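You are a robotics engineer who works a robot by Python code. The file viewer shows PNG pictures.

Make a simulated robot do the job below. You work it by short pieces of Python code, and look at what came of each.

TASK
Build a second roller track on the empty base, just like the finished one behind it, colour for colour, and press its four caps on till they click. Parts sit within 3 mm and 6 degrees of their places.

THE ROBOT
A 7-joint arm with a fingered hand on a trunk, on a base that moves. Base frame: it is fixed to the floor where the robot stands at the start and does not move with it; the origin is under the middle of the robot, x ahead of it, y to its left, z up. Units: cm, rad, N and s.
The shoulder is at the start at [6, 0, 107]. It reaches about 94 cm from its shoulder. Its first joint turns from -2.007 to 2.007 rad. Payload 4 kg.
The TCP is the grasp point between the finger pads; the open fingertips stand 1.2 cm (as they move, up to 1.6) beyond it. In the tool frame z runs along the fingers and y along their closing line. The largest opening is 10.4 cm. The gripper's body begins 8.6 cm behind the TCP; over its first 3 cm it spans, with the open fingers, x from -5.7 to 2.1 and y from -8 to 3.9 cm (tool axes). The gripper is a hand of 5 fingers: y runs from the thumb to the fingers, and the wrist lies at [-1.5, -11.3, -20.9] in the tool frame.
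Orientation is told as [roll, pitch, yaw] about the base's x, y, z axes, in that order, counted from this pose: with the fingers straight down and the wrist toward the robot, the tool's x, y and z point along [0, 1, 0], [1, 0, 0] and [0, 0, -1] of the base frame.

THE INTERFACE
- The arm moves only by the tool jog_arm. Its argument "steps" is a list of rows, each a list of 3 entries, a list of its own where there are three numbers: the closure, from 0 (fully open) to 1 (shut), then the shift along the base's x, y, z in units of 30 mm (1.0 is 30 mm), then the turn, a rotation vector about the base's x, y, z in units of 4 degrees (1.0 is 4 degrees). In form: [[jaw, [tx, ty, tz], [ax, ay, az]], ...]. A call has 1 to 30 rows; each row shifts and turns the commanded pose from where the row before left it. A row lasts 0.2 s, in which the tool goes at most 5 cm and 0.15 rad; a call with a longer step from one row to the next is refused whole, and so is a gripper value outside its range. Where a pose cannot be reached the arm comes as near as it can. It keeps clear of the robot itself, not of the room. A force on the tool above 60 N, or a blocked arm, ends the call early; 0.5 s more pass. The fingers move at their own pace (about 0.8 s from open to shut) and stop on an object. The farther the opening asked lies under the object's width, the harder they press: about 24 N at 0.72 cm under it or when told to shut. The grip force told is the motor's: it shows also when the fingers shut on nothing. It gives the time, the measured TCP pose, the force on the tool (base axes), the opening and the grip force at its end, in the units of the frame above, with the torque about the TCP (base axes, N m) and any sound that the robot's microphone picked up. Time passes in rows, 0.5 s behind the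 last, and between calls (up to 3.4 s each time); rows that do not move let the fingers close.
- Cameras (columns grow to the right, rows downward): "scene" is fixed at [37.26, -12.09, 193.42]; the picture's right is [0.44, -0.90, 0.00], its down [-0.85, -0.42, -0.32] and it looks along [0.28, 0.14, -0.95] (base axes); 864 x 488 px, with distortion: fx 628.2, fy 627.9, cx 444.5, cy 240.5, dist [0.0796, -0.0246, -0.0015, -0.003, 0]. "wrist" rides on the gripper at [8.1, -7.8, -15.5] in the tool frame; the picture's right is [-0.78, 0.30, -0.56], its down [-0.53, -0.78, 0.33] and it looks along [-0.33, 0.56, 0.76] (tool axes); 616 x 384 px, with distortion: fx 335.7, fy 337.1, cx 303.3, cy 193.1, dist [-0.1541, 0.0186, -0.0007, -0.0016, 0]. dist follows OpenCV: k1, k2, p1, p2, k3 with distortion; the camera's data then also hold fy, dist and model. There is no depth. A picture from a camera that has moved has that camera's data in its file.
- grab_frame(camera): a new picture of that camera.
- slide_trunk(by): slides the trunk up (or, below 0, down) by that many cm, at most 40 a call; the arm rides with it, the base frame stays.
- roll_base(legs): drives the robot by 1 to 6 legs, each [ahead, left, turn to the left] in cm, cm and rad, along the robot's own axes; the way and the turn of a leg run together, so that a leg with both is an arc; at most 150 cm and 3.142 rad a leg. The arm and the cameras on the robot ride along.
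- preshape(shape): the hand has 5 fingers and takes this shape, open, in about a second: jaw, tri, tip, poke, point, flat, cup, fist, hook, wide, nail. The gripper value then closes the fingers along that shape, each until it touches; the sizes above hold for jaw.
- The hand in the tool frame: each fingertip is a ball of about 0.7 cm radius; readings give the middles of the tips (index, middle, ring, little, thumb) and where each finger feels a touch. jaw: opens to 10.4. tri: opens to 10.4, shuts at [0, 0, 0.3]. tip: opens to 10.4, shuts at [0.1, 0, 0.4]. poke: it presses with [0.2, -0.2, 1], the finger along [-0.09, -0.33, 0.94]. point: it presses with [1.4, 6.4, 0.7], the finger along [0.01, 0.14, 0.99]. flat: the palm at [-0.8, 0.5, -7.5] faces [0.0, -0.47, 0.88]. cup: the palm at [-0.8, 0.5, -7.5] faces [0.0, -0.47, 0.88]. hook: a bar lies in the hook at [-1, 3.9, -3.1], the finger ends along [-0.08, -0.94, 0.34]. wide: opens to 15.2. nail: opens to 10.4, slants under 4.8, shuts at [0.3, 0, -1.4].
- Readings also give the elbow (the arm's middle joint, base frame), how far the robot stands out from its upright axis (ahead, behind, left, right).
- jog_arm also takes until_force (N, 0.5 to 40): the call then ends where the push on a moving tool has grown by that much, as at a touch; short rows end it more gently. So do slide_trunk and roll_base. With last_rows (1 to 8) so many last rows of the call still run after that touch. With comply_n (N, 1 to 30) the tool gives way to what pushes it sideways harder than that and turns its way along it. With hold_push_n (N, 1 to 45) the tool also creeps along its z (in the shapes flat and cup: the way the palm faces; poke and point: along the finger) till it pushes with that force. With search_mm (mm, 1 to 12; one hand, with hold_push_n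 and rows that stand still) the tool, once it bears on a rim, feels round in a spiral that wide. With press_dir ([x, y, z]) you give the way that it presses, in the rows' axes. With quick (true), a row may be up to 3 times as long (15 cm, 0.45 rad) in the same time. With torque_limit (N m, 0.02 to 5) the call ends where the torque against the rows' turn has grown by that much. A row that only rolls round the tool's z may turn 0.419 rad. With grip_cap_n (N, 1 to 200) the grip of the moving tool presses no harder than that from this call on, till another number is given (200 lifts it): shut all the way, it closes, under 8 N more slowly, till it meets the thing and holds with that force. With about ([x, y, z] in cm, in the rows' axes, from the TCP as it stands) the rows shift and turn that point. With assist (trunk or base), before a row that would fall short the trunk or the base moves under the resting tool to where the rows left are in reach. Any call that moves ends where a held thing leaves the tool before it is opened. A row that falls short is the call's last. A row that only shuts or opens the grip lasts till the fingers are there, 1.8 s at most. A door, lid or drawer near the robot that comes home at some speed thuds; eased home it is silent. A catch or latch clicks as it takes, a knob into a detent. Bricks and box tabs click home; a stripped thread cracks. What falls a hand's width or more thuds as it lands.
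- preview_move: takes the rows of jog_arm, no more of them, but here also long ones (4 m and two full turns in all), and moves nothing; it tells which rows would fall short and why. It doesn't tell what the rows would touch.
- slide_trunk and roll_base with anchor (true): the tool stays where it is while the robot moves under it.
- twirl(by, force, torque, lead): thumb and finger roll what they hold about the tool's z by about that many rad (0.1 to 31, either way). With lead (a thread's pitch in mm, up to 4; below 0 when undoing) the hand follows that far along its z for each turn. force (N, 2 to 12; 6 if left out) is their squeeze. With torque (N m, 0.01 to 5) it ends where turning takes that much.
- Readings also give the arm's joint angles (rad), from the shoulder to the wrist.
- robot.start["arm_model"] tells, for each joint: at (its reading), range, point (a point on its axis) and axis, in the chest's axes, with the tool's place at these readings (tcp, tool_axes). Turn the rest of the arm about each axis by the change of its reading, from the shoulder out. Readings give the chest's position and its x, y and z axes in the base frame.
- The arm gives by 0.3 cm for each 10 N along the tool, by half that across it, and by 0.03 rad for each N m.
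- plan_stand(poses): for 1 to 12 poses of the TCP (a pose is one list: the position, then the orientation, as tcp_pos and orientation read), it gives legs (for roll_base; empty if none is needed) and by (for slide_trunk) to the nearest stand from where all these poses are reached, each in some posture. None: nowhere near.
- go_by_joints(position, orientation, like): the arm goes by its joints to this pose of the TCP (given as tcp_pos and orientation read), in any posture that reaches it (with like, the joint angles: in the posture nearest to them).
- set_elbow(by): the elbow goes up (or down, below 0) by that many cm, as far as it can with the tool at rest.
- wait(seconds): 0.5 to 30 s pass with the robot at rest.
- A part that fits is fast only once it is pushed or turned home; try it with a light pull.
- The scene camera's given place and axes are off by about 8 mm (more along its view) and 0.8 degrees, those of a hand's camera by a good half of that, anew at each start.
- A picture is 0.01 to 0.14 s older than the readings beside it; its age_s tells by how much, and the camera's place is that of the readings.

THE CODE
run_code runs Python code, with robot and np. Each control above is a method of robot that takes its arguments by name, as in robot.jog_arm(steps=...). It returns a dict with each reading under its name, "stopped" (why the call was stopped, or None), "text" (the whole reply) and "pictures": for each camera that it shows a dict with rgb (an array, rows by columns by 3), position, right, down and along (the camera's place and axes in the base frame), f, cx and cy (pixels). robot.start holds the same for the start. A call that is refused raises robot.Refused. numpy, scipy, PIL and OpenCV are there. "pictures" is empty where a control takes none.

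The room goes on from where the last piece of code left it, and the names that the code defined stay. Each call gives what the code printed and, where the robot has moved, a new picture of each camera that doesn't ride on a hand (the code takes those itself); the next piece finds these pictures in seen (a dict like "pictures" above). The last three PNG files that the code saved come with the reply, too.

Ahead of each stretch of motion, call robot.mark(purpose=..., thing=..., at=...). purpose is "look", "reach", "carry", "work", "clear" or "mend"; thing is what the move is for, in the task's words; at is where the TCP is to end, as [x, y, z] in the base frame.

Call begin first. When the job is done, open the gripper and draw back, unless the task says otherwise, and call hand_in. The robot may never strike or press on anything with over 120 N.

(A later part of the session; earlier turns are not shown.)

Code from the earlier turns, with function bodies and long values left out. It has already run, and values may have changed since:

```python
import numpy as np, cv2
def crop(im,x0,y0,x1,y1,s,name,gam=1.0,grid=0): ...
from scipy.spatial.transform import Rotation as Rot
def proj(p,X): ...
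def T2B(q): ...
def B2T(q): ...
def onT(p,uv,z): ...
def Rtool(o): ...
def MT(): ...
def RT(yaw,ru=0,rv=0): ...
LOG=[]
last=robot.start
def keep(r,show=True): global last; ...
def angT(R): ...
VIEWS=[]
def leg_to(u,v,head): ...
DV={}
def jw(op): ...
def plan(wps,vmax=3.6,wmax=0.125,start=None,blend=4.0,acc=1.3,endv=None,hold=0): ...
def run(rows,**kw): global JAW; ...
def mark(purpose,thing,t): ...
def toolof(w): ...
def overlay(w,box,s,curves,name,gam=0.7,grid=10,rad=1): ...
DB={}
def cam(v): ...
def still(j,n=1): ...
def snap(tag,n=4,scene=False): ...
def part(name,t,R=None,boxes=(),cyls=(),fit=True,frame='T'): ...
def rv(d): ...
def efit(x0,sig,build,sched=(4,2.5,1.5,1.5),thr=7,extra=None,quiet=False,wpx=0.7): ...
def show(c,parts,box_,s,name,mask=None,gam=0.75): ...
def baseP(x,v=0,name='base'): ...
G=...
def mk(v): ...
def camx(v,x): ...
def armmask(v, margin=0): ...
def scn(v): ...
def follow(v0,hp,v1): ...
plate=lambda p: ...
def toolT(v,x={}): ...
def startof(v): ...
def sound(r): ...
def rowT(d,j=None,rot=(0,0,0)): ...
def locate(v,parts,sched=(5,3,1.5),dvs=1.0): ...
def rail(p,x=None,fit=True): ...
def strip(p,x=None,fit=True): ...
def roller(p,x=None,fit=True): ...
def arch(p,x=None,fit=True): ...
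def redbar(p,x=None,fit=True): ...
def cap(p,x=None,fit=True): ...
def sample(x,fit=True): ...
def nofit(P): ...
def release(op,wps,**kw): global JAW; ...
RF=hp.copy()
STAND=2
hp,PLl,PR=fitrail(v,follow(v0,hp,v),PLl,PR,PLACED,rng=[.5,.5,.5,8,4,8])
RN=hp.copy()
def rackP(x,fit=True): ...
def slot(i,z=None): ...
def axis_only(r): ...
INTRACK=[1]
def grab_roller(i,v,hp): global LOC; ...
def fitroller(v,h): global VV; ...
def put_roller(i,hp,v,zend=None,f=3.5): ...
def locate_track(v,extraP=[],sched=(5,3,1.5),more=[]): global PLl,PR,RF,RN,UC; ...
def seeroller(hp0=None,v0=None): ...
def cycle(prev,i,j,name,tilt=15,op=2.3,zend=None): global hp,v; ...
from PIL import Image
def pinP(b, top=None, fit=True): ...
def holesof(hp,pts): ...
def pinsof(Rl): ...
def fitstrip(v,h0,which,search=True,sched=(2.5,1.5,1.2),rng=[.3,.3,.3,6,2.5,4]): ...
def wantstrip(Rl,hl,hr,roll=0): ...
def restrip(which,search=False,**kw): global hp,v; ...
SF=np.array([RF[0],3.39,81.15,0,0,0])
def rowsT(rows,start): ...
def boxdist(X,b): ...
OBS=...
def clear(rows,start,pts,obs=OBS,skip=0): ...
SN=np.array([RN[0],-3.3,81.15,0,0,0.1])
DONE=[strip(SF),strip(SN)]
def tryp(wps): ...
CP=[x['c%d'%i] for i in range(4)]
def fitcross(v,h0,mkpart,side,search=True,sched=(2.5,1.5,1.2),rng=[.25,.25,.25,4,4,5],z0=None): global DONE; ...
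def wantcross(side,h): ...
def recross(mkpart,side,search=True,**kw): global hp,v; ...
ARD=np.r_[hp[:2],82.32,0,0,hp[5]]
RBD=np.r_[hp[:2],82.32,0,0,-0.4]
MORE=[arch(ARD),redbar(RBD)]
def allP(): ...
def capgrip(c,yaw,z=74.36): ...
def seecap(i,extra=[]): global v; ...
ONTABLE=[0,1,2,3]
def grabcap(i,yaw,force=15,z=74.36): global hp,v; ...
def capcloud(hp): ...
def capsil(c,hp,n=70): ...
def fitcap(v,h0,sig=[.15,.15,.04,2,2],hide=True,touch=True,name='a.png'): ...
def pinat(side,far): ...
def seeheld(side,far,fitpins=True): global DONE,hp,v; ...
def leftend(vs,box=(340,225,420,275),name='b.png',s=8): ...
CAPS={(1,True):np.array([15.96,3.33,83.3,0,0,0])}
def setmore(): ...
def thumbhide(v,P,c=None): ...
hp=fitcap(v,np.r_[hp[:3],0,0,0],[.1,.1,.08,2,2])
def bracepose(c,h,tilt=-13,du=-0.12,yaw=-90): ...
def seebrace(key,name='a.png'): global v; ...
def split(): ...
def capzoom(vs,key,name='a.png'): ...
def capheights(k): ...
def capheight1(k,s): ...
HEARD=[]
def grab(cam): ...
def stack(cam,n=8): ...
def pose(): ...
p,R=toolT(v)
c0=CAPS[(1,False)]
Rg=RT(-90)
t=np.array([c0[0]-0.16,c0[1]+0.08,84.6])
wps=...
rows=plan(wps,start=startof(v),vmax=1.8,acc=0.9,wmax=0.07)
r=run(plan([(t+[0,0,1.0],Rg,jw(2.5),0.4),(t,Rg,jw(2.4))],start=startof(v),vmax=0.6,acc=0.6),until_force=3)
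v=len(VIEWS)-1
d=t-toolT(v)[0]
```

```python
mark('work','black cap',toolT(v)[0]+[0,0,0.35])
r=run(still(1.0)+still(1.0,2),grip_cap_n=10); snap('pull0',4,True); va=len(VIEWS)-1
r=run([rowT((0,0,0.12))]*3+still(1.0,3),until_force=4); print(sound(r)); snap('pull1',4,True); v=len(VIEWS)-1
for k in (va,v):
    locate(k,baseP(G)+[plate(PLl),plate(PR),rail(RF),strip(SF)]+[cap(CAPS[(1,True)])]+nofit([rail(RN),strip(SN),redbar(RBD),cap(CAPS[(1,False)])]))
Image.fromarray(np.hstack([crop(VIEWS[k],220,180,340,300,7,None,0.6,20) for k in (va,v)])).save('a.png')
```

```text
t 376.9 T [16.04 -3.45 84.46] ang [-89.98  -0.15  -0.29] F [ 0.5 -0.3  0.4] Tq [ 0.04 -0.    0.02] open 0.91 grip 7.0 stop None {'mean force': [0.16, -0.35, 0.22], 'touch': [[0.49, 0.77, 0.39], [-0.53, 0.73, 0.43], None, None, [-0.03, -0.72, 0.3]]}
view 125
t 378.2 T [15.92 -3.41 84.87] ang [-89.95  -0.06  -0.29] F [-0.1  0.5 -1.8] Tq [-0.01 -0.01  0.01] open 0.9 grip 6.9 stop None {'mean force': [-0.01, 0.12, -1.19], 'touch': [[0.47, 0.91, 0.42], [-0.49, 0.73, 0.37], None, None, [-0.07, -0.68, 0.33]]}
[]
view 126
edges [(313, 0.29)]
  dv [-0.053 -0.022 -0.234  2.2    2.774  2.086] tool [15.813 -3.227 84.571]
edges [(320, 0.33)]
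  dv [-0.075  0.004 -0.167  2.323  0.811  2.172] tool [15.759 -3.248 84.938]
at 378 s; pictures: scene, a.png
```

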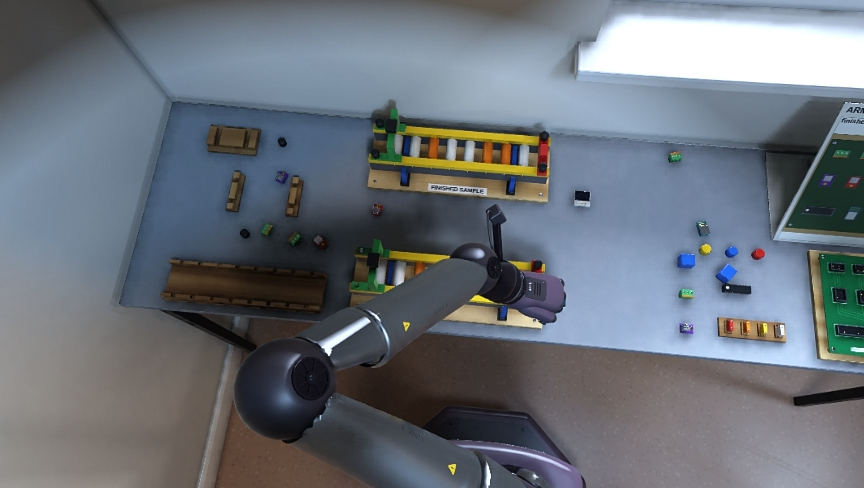

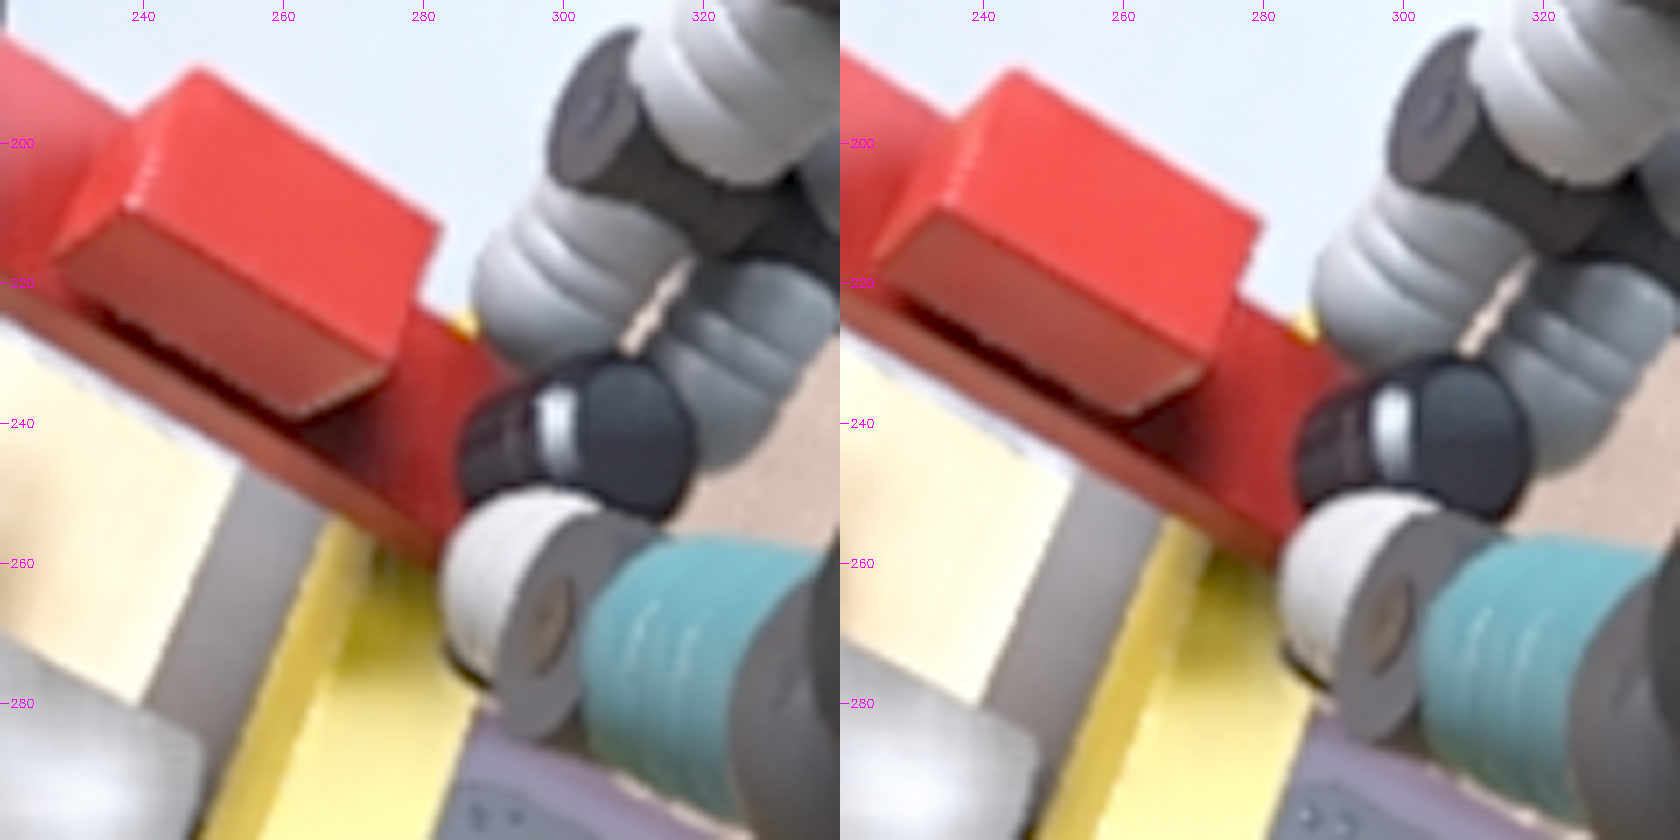

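```python
CAPS[(1,False)]=np.array([15.92,-3.35,83.19,0,0,0]); setmore()
p,R=toolT(v); tgt=np.array([13.0,1.0,93.0]); mark('clear','black cap',tgt)
st=(startof(v)[0]-[0,0,0.36],startof(v)[1])
rows=[rowT((0,0,-0.18))]*2+release(2.4,[((p[0],p[1],88.5),RT(-89),None,2.5),(tgt,RT(-75),None)],start=st)
r=run(rows); print(sound(r))
snap('rdone',4,True); v=len(VIEWS)-1; locate(v,allP()+sample(G))
show(cam(v),allP(),(0,0,616,384),2,'a.png',mk(v),0.8)
print('stand A',B2T(np.r_[LOG[3]['robot x, y, heading'][:2],0]),'now',B2T(np.r_[last['robot x, y, heading'][:2],0]))
print(robot.start['arm_model'])
```

```text
t 381.1 T [13.14  0.85 93.02] ang [-75.47  -0.07   0.15] F [-0.  -0.4  0.7] Tq [0.01 0.01 0.  ] open 2.44 grip 0.1 stop None {}
[]
view 127
edges [(1151, 0.42)]
  dv [-0.169 -0.042 -0.178  2.636 -1.517  0.652] tool [12.935  0.957 93.097]
stand A [-22.129 -38.672   0.   ] now [ 12.217 -43.956   0.   ]
{'at': [0.77789, 0.28013, 0.636, 2.03977, -0.15219, 0.24051, -0.07906], 'range': [[-1.95477, 1.95477], [-0.31416, 2.70526], [-2.56563, 2.56563], [0.03491, 2.6529], [-2.86234, 2.86234], [-2.00713, 2.00713], [-3.00197, 3.00197]], 'point': [[5.9, -0.03, -9.98], [5.89, -0.03, 0.02], [7.95, -2.07, 10.11], [12.75, -6.83, 33.66], [21.43, -7.04, 26.58], [39.87, -7.48, 11.54], [44.08, -7.48, 5.95]], 'axis': [[0.001, 0.0003, -1.0], [0.7018, 0.7124, 0.0009], [0.1959, -0.1942, 0.9612], [0.1577, 0.9737, 0.1646], [0.7748, -0.0186, -0.632], [0.0631, 0.9969, 0.0479], [0.6026, 0.0002, -0.798]], 'slides': [False, False, False, False, False, False, False], 'tcp': [51.23, -5.98, -9.37], 'tool_axes': [[0.0, 1.0, 0.0003], [1.0, 0.0, 0.001], [0.001, 0.0003, -1.0]]}
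at 381 s; pictures: scene, a.png
```

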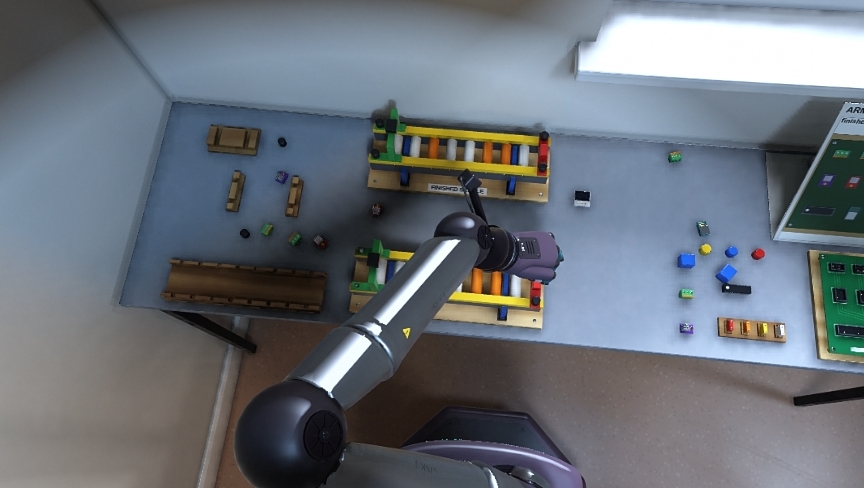

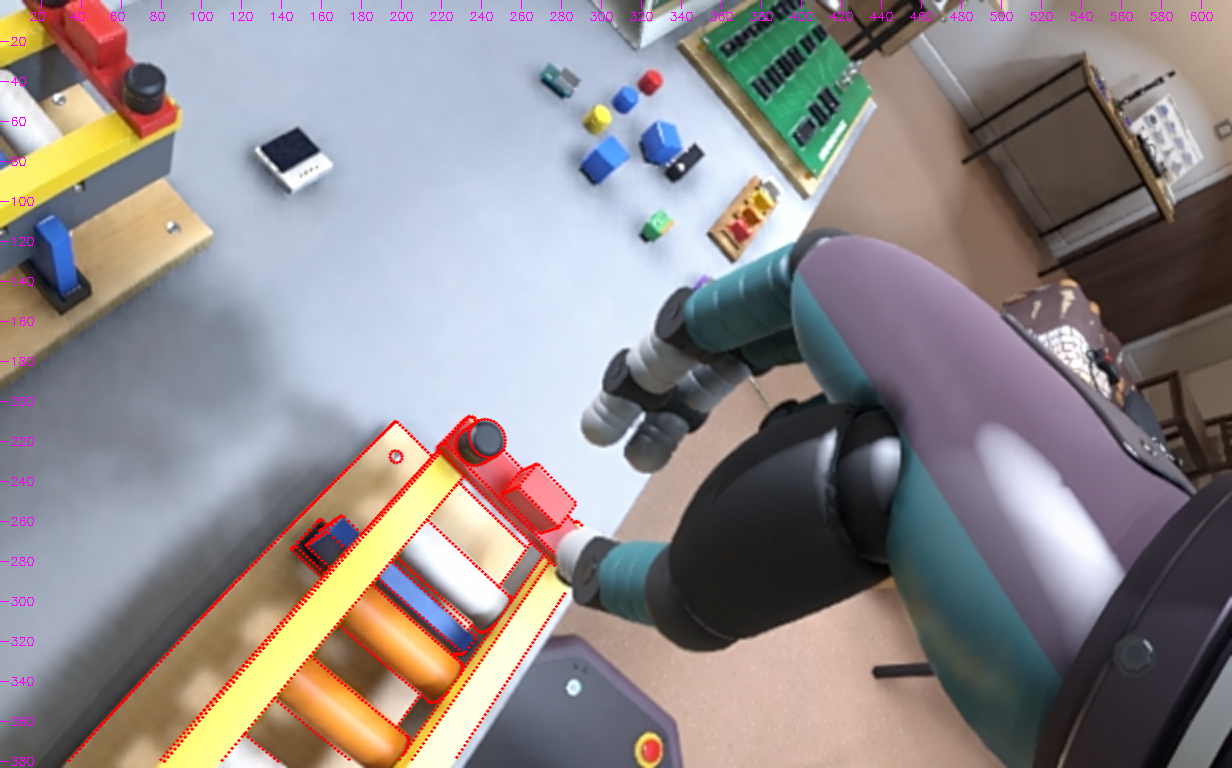

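```python
def chain(seq,off):
    rows=[]; p0,R0_=startof(v); y0=angT(R0_)[0]
    for pos,yaw in seq:
        P=T2B(np.array(pos)+off); n=max(1,int(np.ceil(abs(yaw-y0)/40)),int(np.ceil(np.linalg.norm(P-p0)/20)))
        for i in range(n): rows.append([0.7,list(map(float,(P-p0)/n/3)),[0,0,float((yaw-y0)/n/4)]])
        p0=P; y0=yaw
    print(len(rows),robot.preview_move(steps=rows)['text'].split('\nfingertips')[0][:600])
for stand in [(-16,-40),(-10,-39)]:
    off=np.array([12.2-stand[0],-43.96-stand[1],0]); print(stand)
    chain([((-37.5,28.4,85),-30),((-37.5,28.4,74.4),-30),((-35,22,88),-70),((-21,3.3,88),-190),((-16,3.3,84.5),-190),((-22,3.3,88),-190),((-41.4,7.6,74.4),-175),((-22,-3.3,88),-162),((-16,-3.3,84.5),-162)],off)
    chain([((-37.5,28.4,85),60),((-37.5,28.4,74.4),60),((-35,22,88),80),((-21,3.3,88),170),((-16,3.3,84.5),170),((-22,3.3,88),170),((-41.4,7.6,74.4),175),((-22,-3.3,88),198),((-16,-3.3,84.5),198)],off)
```

```text
(-16, -40)
14 every row is in reach
16 every row is in reach
(-10, -39)
14 would fall short: row 11 (row 11: joint 6, 7 at its end (1 is at the shoulder); short by 6.0 cm and 0.052 rad; another posture of the arm reaches the last pose; with assist the robot looks for a place from which the rows are in reach)
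16 every row is in reach
at 381 s; pictures: scene
```

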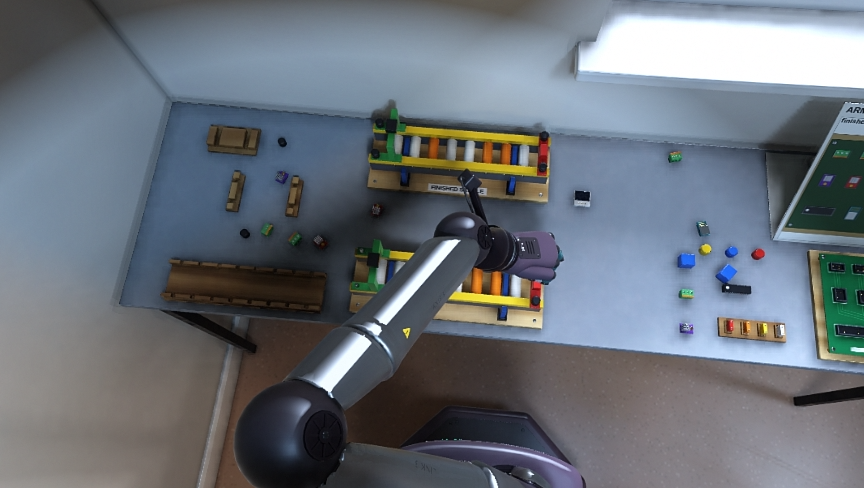

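```python
for stand in [(-16,-40),(-20,-39.5)]:
    off=np.array([12.2-stand[0],-43.96-stand[1],0]); print(stand)
    for ex in (0,12,25):
        chain([((-37.5,28.4,85),-40),((-37.5,28.4,74.4),-40),((-35,22,86),-70),((-21,5,87),-190-ex),((-16,3.3,84.5),-190-ex),((-22,3.3,88),-185-ex),((-41.4,7.6,74.4),-150-ex),((-22,-3.3,88),-162-ex),((-16,-3.3,84.5),-162-ex)],off)
off=np.array([12.2+16,-43.96+40,0])
for ex in (12,25):
    chain([((-37.5,28.4,85),60),((-37.5,28.4,74.4),60),((-35,22,88),80),((-21,3.3,88),170+ex),((-16,3.3,84.5),170+ex),((-22,3.3,88),170),((-41.4,7.6,74.4),175),((-22,-3.3,88),198+ex),((-16,-3.3,84.5),198+ex)],off)
```

```text
(-16, -40)
14 every row is in reach
15 every row is in reach
15 every row is in reach
(-20, -39.5)
14 every row is in reach
15 every row is in reach
15 every row is in reach
16 every row is in reach
16 every row is in reach
at 381 s; pictures: scene
```

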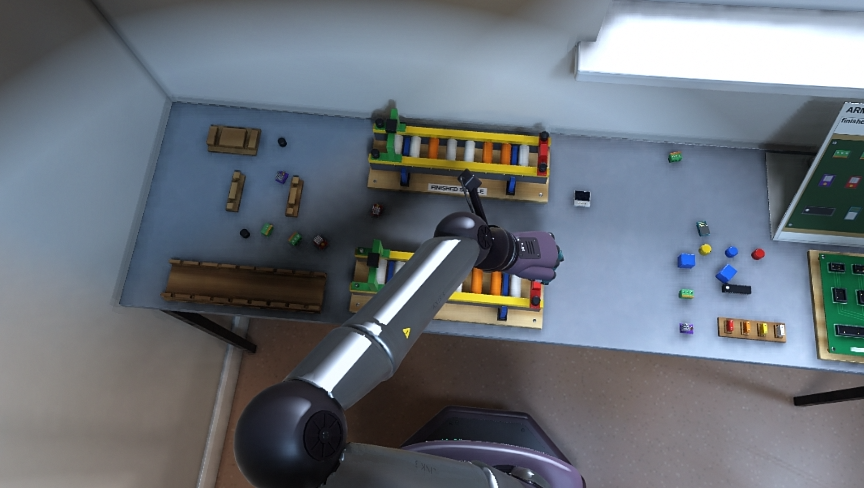

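```python
mark('reach','black cap',capgrip(CP[3],-40)[0])
leg=leg_to(-16,-40,0); print(leg); r=robot.roll_base(legs=[leg]); keep(r); STAND+=1; print(sound(r))
snap('C0',4,True); v=len(VIEWS)-1; k='_dv%d'%v; kb='DB%d'%STAND
print(DB)
x=efit({kb:np.zeros(3),k:np.zeros(6)},{kb:[.4,.4,.006],k:[.05,.05,.08,.002,.002,.001]},lambda x:[(camx(v,x),allP()+sample(G),mk(v))],sched=(8,5,3,1.5))
DB[STAND]=x[kb]; DV[v]=x[k]; print(toolT(v)[0])
show(cam(v),allP()+sample(G),(0,0,616,384),2,'a.png',mk(v),0.8)
```

```text
[3.998666338214872, 28.21094643842876, -0.00304125548839862]
t 383.5 T [-15.04   4.84  92.99] ang [-75.73  -0.02   0.09] F [0.5 0.6 0.9] Tq [-0.01 -0.01 -0.03] open 2.44 grip 0.1 stop None {}
[]
view 128
{0: array([-0.,  0., -0.]), 1: array([ 0., -0.,  0.])}
edges [(1981, 0.4)]
   DB3 [-0.16   0.095 -0.   ] +- [0.061 0.08  0.001]
[-15.297   4.856  93.049]
at 383 s; pictures: scene, a.png
```

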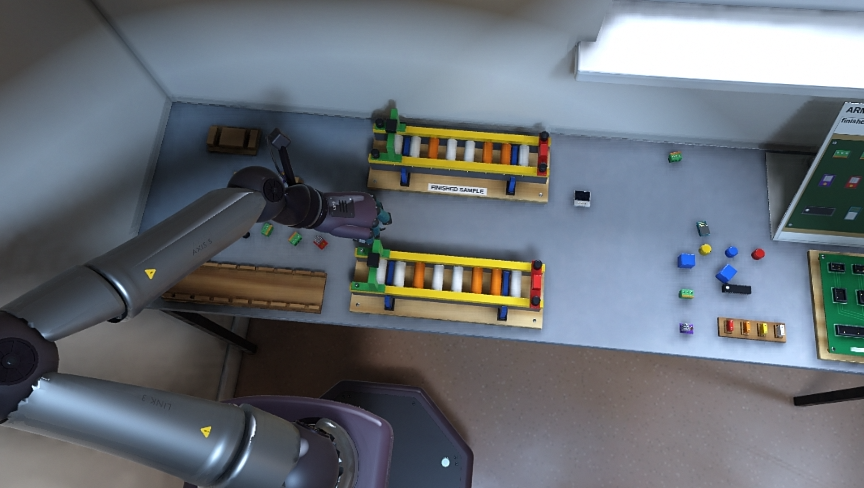

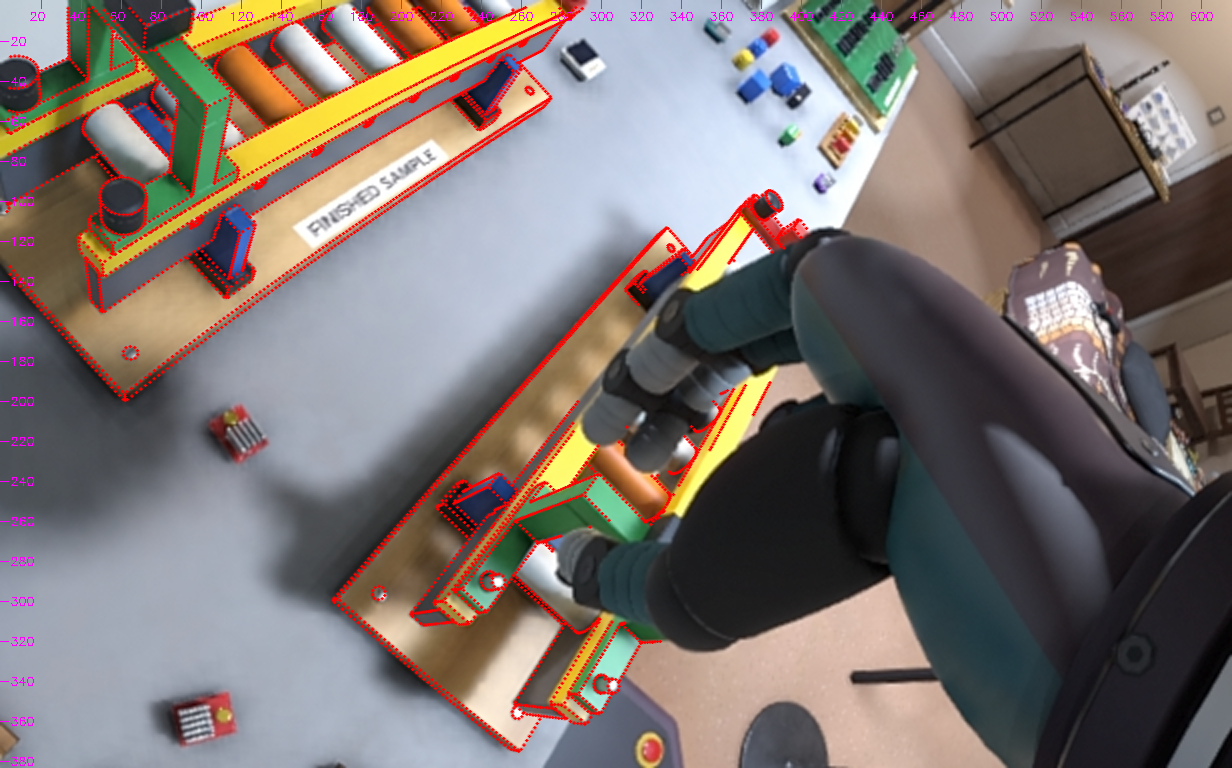

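```python
print('elbow',B2T(last['elbow']))
def refit(v,extra=[],quiet=True):
    global DONE
    k='_dv%d'%v; am=armmask(v)
    stat=baseP(G)+[plate(PLl),plate(PR)]+nofit([roller(np.r_[slot(i),0,0,0]) for i in INTRACK])+sample(G)+nofit([cap(c) for c in CAPS.values()])+extra
    def build(x):
        P=stat+[rail(x['rf']),rail(x['rn']),strip(x['sf']),strip(x['sn']),arch(x['ar']),redbar(x['rb'])]; return [(camx(v,x),P,mk(v)),(scn(v),P,am,0.7)]
    sr=[.06,.04,.01,0.6,.02,.05]; ss=[.06,.06,.01,.1,.01,.15]; sa=[.08,.08,.02,.2,.2,.7]
    x=efit({'rf':RF.copy(),'rn':RN.copy(),'sf':SF.copy(),'sn':SN.copy(),'ar':ARD.copy(),'rb':RBD.copy(),k:DV[v].copy()},{'rf':sr,'rn':sr,'sf':ss,'sn':ss,'ar':sa,'rb':sa,k:[.05,.05,.05,.001,.001,.001]},build,sched=(2.5,1.5),thr=6,quiet=quiet)
    DV[v]=x[k]; RF[:]=x['rf']; RN[:]=x['rn']; SF[:]=x['sf']; SN[:]=x['sn']; ARD[:]=x['ar']; RBD[:]=x['rb']; DONE=[strip(SF),strip(SN)]; MORE[:2]=[arch(ARD),redbar(RBD)]
refit(v,quiet=False); print(pinsof(RF),pinsof(RN),holesof(ARD,[(0,3.3,0),(0,-3.3,0)]))
c=scn(127); am=armmask(127)
x=efit({'c%d'%i:CP[i] for i in(2,3)},{'c%d'%i:[.3,.3,.001,.001,.001,.001] for i in(2,3)},lambda x:[(c,[cap(x['c%d'%i]) for i in(2,3)],am)],sched=(3,2,1.5))
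assert all(np.linalg.norm(x['c%d'%i]-CP[i])<0.3 for i in(2,3))
p,R=toolT(v); t,Rg=capgrip(CP[3],-40)
wps=[((-27,17,90.5),RT(-55),None,8),((t[0],t[1],83),Rg,jw(2.6),4),(t+[0,0,2.2],Rg,jw(2.6))]
rows=plan(wps,start=startof(v)); print(len(rows))
body=[(0,-2.6,1.25),(.9,2.2,1.1),(-.9,2.2,1.1),(0,-4.7,-4),(2.1,-3.5,-4.5),(1.7,4.5,-3.7),(-3.4,3.2,-2.8),(-5,3,-3.5),(-5,-1.2,-3.5),(-3.4,-1.2,-2.8),(0,-8,-11.6),(0,-15,-20.9),(8.1,-7.8,-13.2),(10.4,-7.8,-15.5)]
clear(rows,startof(v),body,{k:OBS[k] for k in('arch','sarch','sample2','wall')})
txt=robot.preview_move(steps=rows)['text'].split('\nfingertips')[0]; print(txt)
if 'every row' in txt:
    r=run(rows); print(sound(r),'elbow',B2T(last['elbow'])); c=seecap(3)
```

```text
elbow [-39.095 -26.332 132.52 ]
edges [(1971, 0.35), (1251, 0.31)]
   rf [-0.061  3.319 77.361  1.013  0.045  0.115] +- [0.021 0.014 0.01  0.274 0.02  0.04 ]
   rn [-0.077 -3.305 77.373 -0.147  0.022  0.035] +- [0.021 0.019 0.01  0.377 0.02  0.046]
   sf [-0.012  3.391 81.145  0.105  0.001  0.157] +- [0.02  0.011 0.01  0.099 0.01  0.046]
   sn [-0.011 -3.287 81.15  -0.121 -0.001  0.016] +- [0.022 0.014 0.01  0.1   0.01  0.064]
   ar [-16.044   0.045  82.313   0.065   0.108  -0.486] +- [0.014 0.013 0.018 0.134 0.155 0.144]
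   rb [15.909 -0.034 82.32   0.033 -0.075 -0.398] +- [0.032 0.043 0.018 0.196 0.199 0.488]
[[-16.055   3.17   83.968]
 [ 15.945   3.234  83.943]] [[-16.075  -3.298  83.974]
 [ 15.925  -3.278  83.962]] [[-16.016   3.345  82.317]
 [-16.072  -3.255  82.309]]
edges [(33, 0.13)]
   c2 [-41.376   7.629  73.027   0.      0.     -0.   ] +- [0.054 0.056 0.001 0.001 0.001 0.001]
   c3 [-37.533  28.377  73.027   0.      0.     -0.   ] +- [0.055 0.062 0.001 0.001 0.001 0.001]
14
  arch     2.25 at row 0.2 [-15.4   5.   93. ]
  sarch    9.51 at row 4.5 [-23.5  13.4  91.1]
  sample2  8.76 at row 5.2 [-25.3  15.3  90.5]
  wall     4.45 at row 12.0 [-37.6  28.3  78.8]
every row is in reach
t 386.9 T [-37.52  28.21  76.43] ang [-40.19   0.08   0.26] F [ 0.4  0.1 -0.3] Tq [-0.02 -0.02  0.02] open 2.47 grip 0.0 stop None {}
[] elbow [-42.066 -11.889 115.35 ]
view 129
edges [(374, 0.29)]
   c [-37.572  28.42   73.027  -0.     -0.      0.   ] +- [0.034 0.026 0.001 0.001 0.001 0.001]
tool [-37.588  28.271  76.502]
at 387 s; pictures: scene, a.png
```

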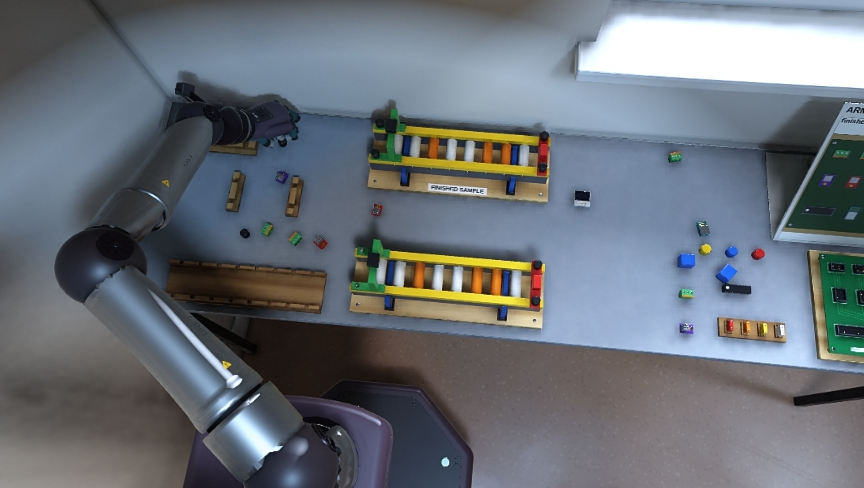

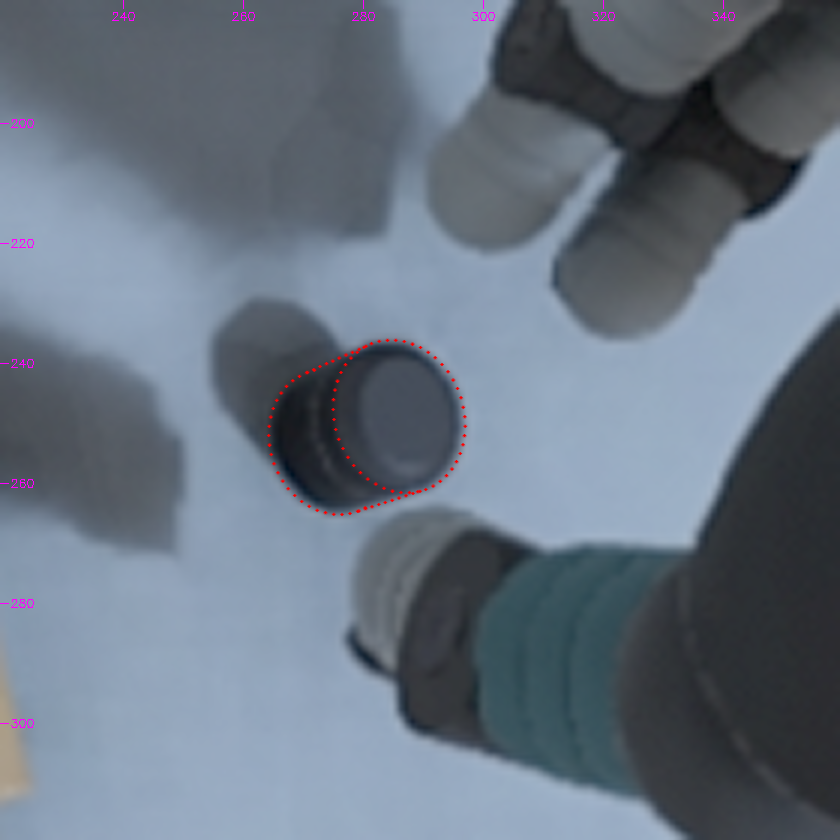

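```python
CP[3]=c
def capgrip(c,yaw,z=74.36):
    R=RT(yaw); return np.r_[c[:2],z]-MT()@R@np.array([-0.08,0.16,0]),R
grabcap(3,-40,force=11,z=74.37)
assert 3 not in ONTABLE and sum(t is not None for t in last['touch'])==3
hp=fitcap(v,np.r_[hp[:3],0,0,0],[.15,.15,.01,1,1])
def pinP2(b): return part('pin',(b[0],b[1],83.15),None,[],[(0,0,0,0,0,0.74,G['pr'])])
PINL={}
ims=[]
for far in (True,False):
    h0=holesof(ARD,[(0,3.3 if far else -3.3,0)])[0]; c=cam(128); uv=proj(c,T2B([h0[0],h0[1],83.97]))[0]
    x0,y0=int(uv[0])-12,int(uv[1])-12; g=c['rgb'][y0:y0+25,x0:x0+25].astype(float).min(2); w=np.clip(g-(g.max()*0.75),0,None); yy,xx=np.mgrid[:25,:25]
    m=np.array([(w*xx).sum()/w.sum()+x0,(w*yy).sum()/w.sum()+y0]); PINL[far]=onT(c,m,83.97).ravel(); print(far,PINL[far],h0)
    ims.append(overlay(c,(x0-8,y0-8,x0+33,y0+33),14,[(m[None],(255,0,0))],None,0.8,20))
Image.fromarray(np.hstack(ims)).save('b.png')
```

```text
t 388.3 T [-37.47  28.3   74.32] ang [-39.74  -0.12   0.01] F [-0.5  0.3  0. ] Tq [ 0.02  0.   -0.03] open 2.47 grip 0.0 stop None {}
view 130
edges [(441, 0.34)]
  dv [-0.089 -0.121 -0.061  0.258  2.874  0.793] tool [-37.722  28.403  74.367]
[-0.015 -0.054  0.003]
t 389.6 T [-37.51  28.27  74.3 ] ang [-39.73  -0.11   0.01] F [-0.2 -0.8  0.4] Tq [0.01 0.02 0.02] open 0.77 grip 7.8 stop None {'mean force': [0.0, 0.15, 0.08], 'touch': [[0.55, 0.8, 0.49], [-0.64, 0.84, 0.28], None, None, [-0.05, -0.53, 0.28]]}
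view 131
edges [(420, 0.29)]
   hp [-37.491  28.466  73.027  -0.388  -0.446  -0.   ] +- [0.067 0.06  0.02  1.908 1.666 0.001]
  dv [-0.07  -0.125 -0.003  0.247  2.91   0.443] touch [] tool [-37.712  28.38   74.321]
cap in tool [-0.116  0.212  1.293]
[[0.87, 1.12, 0.4], [-0.87, 1.19, 0.39], [-2.5, -0.75, -5.88], [-3.58, -0.78, -6.34], [0.08, -1.08, 0.33]]
cap [-37.485  28.472  73.027  -0.291  -0.199   0.   ] n 43 mean 0.03 sd 0.34 in tool [-0.118  0.22   1.293]
True [-16.071   3.252  83.97 ] [-16.016   3.345  82.317]
False [-16.086  -3.315  83.97 ] [-16.072  -3.255  82.309]
at 390 s; pictures: scene, a.png, b.png
```

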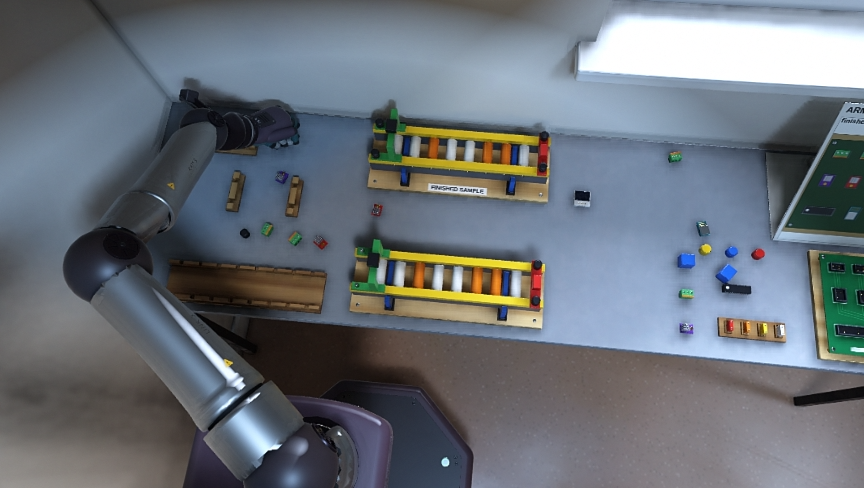

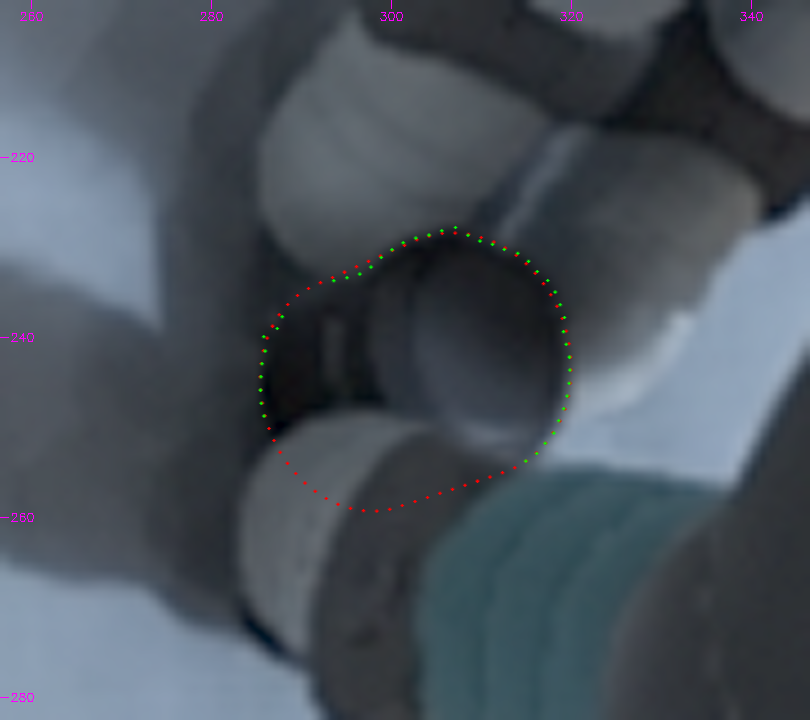

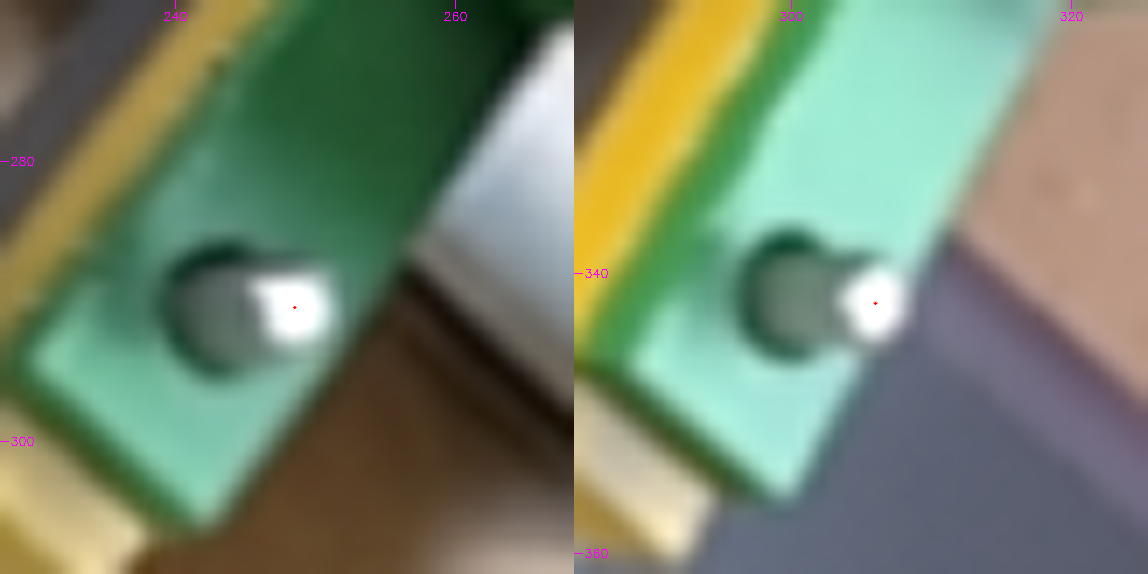

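```python
OBS.update(abar=(-13.45,-12.3,-4.0,4.05,82.3,88.47),ablock=(-13.85,-11.95,-1.15,1.22,88.4,89.73))
def sph(c,r):
    a=np.linspace(0,2*np.pi,10,endpoint=False); return [(c[0]+r*np.cos(t),c[1]+r*np.sin(t),c[2]) for t in a]+[(c[0],c[1],c[2]+r)]
def handpts(op=1.1):
    o=(op-1.1)/2; P=[]
    for x in(0.85,-0.9):
        for y,z,r in[(1.1+o,0.35,0.72),(1.5+o,-0.5,.78),(1.9+o*.9,-1.3,0.82),(2.5+o*.7,-2.5,.85),(3.0+o*.6,-3.7,0.95),(2.8+o*.3,-6,1.0),(2.3,-8.5,1.25)]: P+=sph((x,y,z),r)
    for y,z,r in[(-1.15-o,.25,.75),(-2.0-o,-.8,.9),(-2.6-o*.9,-1.7,1.0),(-3.1-o*.7,-3,1.1),(-3.5-o*.5,-4.5,1.7),(-3.4,-7,2.1)]: P+=sph((0,y,z),r)
    for x in(-2.6,-4.2):
        for y in(-0.5,1,2.4): P+=sph((x,y,-3.7),0.9)
    return P+[(0,-8,-11.6),(0,-15,-20.9),(8.1,-7.8,-13.2),(10.4,-7.8,-15.5)]
def carryleft(far,yaw,mid):
    global v,hp
    p,R=toolT(v); loc=R.T@(hp[:3]-p); Rn=RT(yaw); t=np.r_[PINL[far][:2],84.45]+[-0.25,0,0]-MT()@Rn@loc
    wps=[((p[0]+0.2,p[1]-0.4,80.0),MT().T@R,None,3.5)]+mid+[((t[0]-3.5,t[1],87.0),Rn,None,2.5),((t[0]-0.3,t[1],86.4),Rn,None,0.6),(t,Rn,None)]
    rows=plan(wps,start=startof(v),vmax=3.2,acc=0.9,wmax=0.14); print(len(rows),t)
    clear(rows,startof(v),handpts()+sph(loc-[0,0,0.0],0.78)[:-1],{k:OBS[k] for k in('abar','ablock','pinsL','sarch','sample2','wall')})
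    return rows,t
rows,t=carryleft(True,-190,[((-32,15,87),RT(-110),None,8)])
print(robot.preview_move(steps=rows)['text'].split('\nfingertips')[0])
```

```text
25 [-16.167   3.448  85.743]
  abar     1.36 at row 25.0 [-16.2   3.4  85.7]
  ablock   1.07 at row 25.0 [-16.2   3.4  85.7]
  pinsL    0.40 at row 25.0 [-16.2   3.4  85.7]
  sarch    12.25 at row 18.5 [-23.7   7.2  87. ]
  sample2  12.19 at row 10.5 [-32.4  16.9  85.6]
  wall     5.15 at row 0.2 [-37.7  28.4  74.5]
every row is in reach
at 390 s; pictures: scene
```

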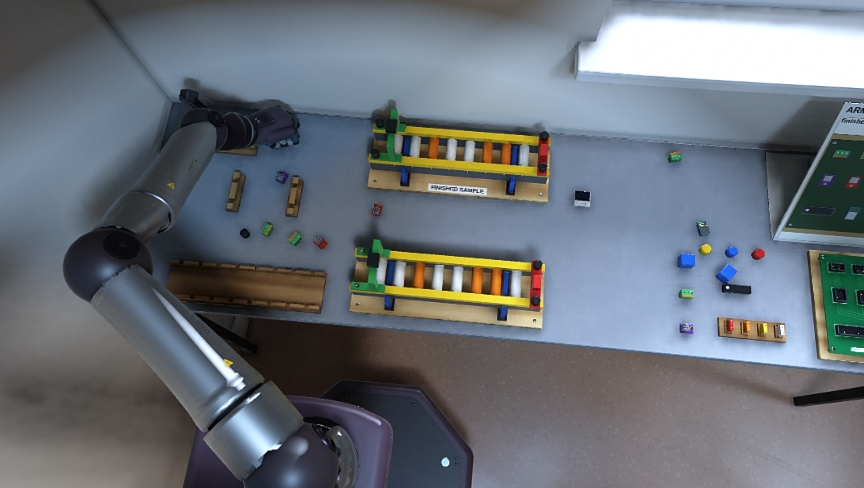

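```python
mark('carry','black cap',t+[0.25,0,-1.15]); r=run(rows); print(sound(r),'elbow',B2T(last['elbow']),last['joint angles'])
def seeleft(far):
    global v,hp
    v0=v; snap('c',6,True); v=len(VIEWS)-1
    h0=follow(v0,hp,v); locate(v,allP()+sample(G)+[rackP(G)]+[cap(CP[j]) for j in ONTABLE]+nofit([cap(h0)]))
    h0=follow(v0,hp,v); h0[3:]=axis0(h0[3:]); print('expected',h0.round(3)); hp=fitcap(v,h0,[.1,.1,.05,2,2])
    print('cap-pin',(hp[:3]-PINL[far]).round(3),'tool',toolT(v)[0])
    show(cam(v),allP()+[cap(hp)],(150,120,420,370),4,'b.png',mk(v),0.7)
def axis0(r):
    z=rv(r)@[0,0,1]; return np.degrees([-z[1],z[0],0])
seeleft(True)
```

```text
t 395.1 T [-16.03   3.39  85.83] ang [-190.13   -0.22    0.23] F [ 0.   0.1 -0.2] Tq [-0.02  0.01  0.  ] open 0.62 grip 7.6 stop None {'touch': [[0.51, 0.8, 0.34], [-0.58, 0.82, 0.36], None, None, [0.01, -0.55, 0.24]]}
[] elbow [-36.406  -9.001 121.41 ] [-0.679, 1.148, -1.11, 1.604, 0.799, 1.707, 2.641]
view 132
edges [(1497, 0.37)]
  dv [-0.12   0.159 -0.12  -1.766  0.719  0.939] tool [-16.143   3.489  85.863]
expected [-16.303   3.287  84.571  -0.254   0.621   0.   ]
cap [-16.312   3.264  84.562  -0.253   0.58    0.   ] n 46 mean 0.11 sd 0.41 in tool [-0.123  0.244  1.302]
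cap-pin [-0.241  0.012  0.592] tool [-16.143   3.489  85.863]
at 395 s; pictures: scene, a.png, b.png
```

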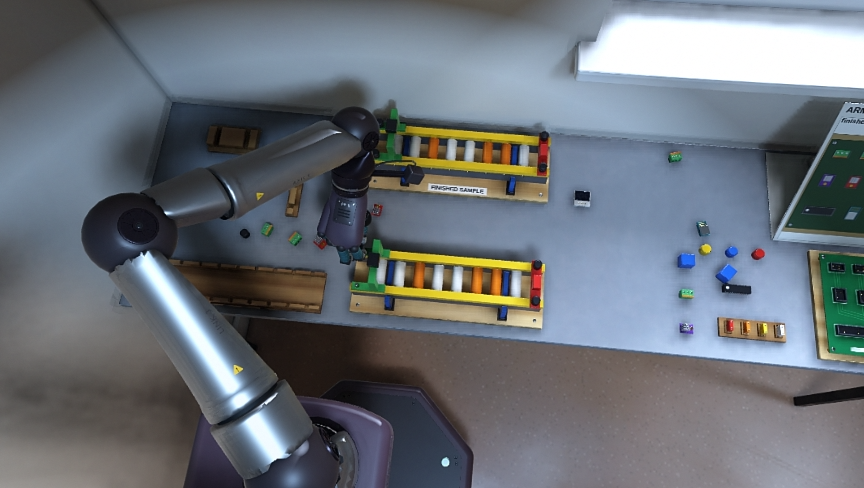

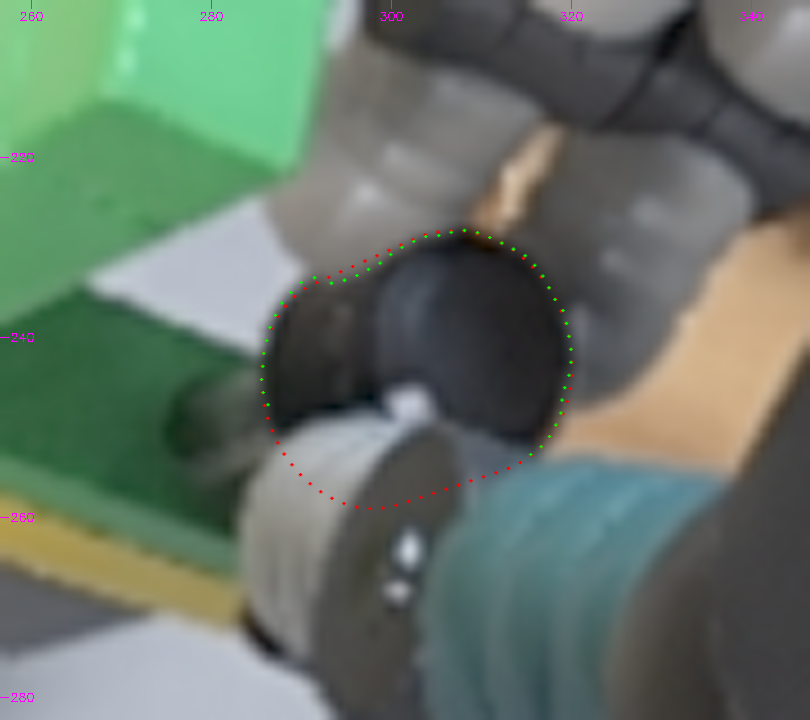

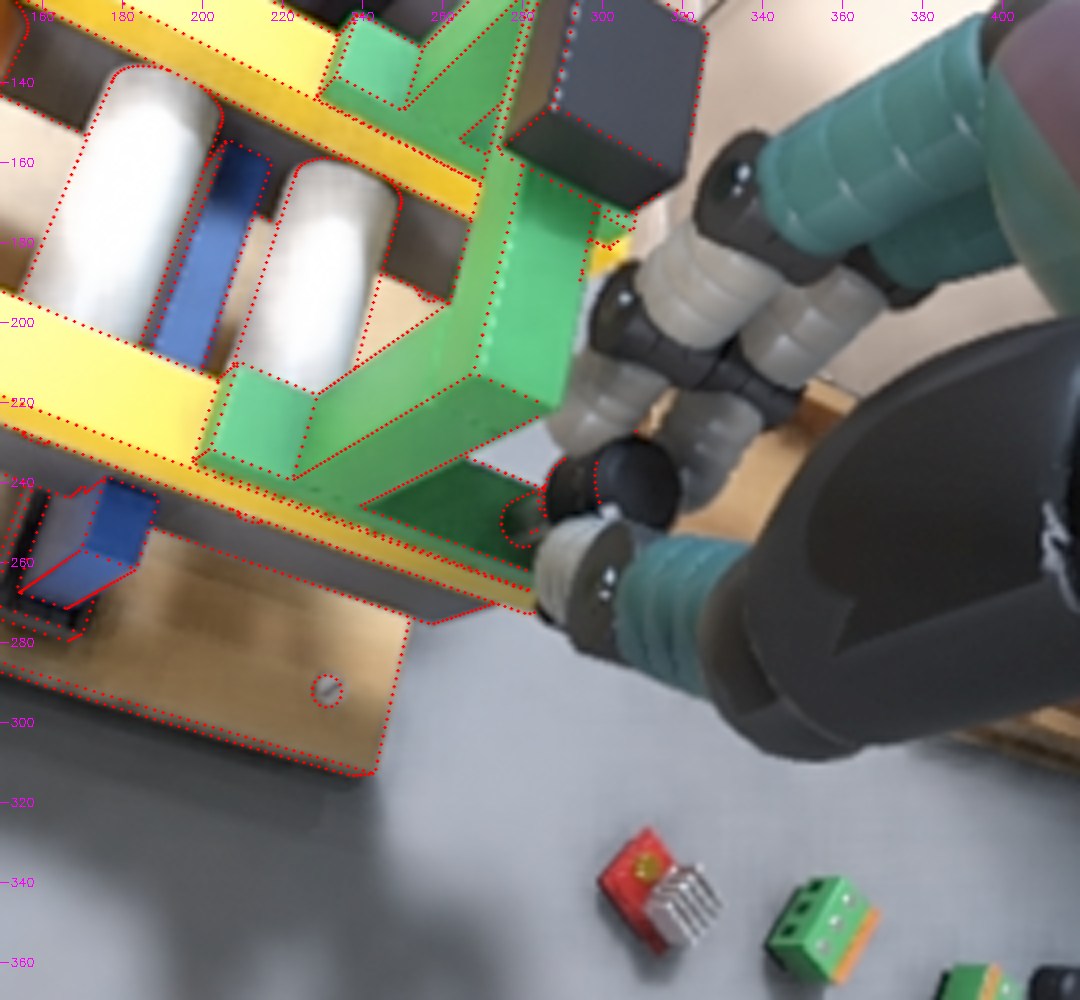

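```python
d=PINL[True][:2]+[0.01,0.02]-hp[:2]
rows=[rowT((d[0]*0.7,d[1]*0.7,-0.2)),rowT((d[0]*0.3,d[1]*0.3,-0.15))]+[rowT((0,0.0,-0.145))]*6
r=run(rows,until_force=3); print(sound(r))
seeleft(True)
```

```text
t 397.1 T [-15.7    3.32  84.65] ang [-189.97   -0.18    0.22] F [-0.5 -0.3  1. ] Tq [-0.02  0.02 -0.01] open 0.72 grip 9.2 stop None {'touch': [[0.51, 0.77, 0.31], [-0.59, 0.75, 0.39], None, None, [0.03, -0.63, 0.26]]}
[]
view 133
edges [(1538, 0.36)]
  dv [ 0.018  0.254 -0.177 -4.036 -0.45  -1.647] tool [-15.901   3.504  84.707]
expected [-16.069   3.276  83.407  -0.424   0.538   0.   ]
cap [-16.138   3.231  83.4    -0.601   0.778   0.   ] n 43 mean 0.12 sd 0.36 in tool [-0.183  0.301  1.31 ]
cap-pin [-0.067 -0.021 -0.57 ] tool [-15.901   3.504  84.707]
at 397 s; pictures: scene, a.png, b.png
```

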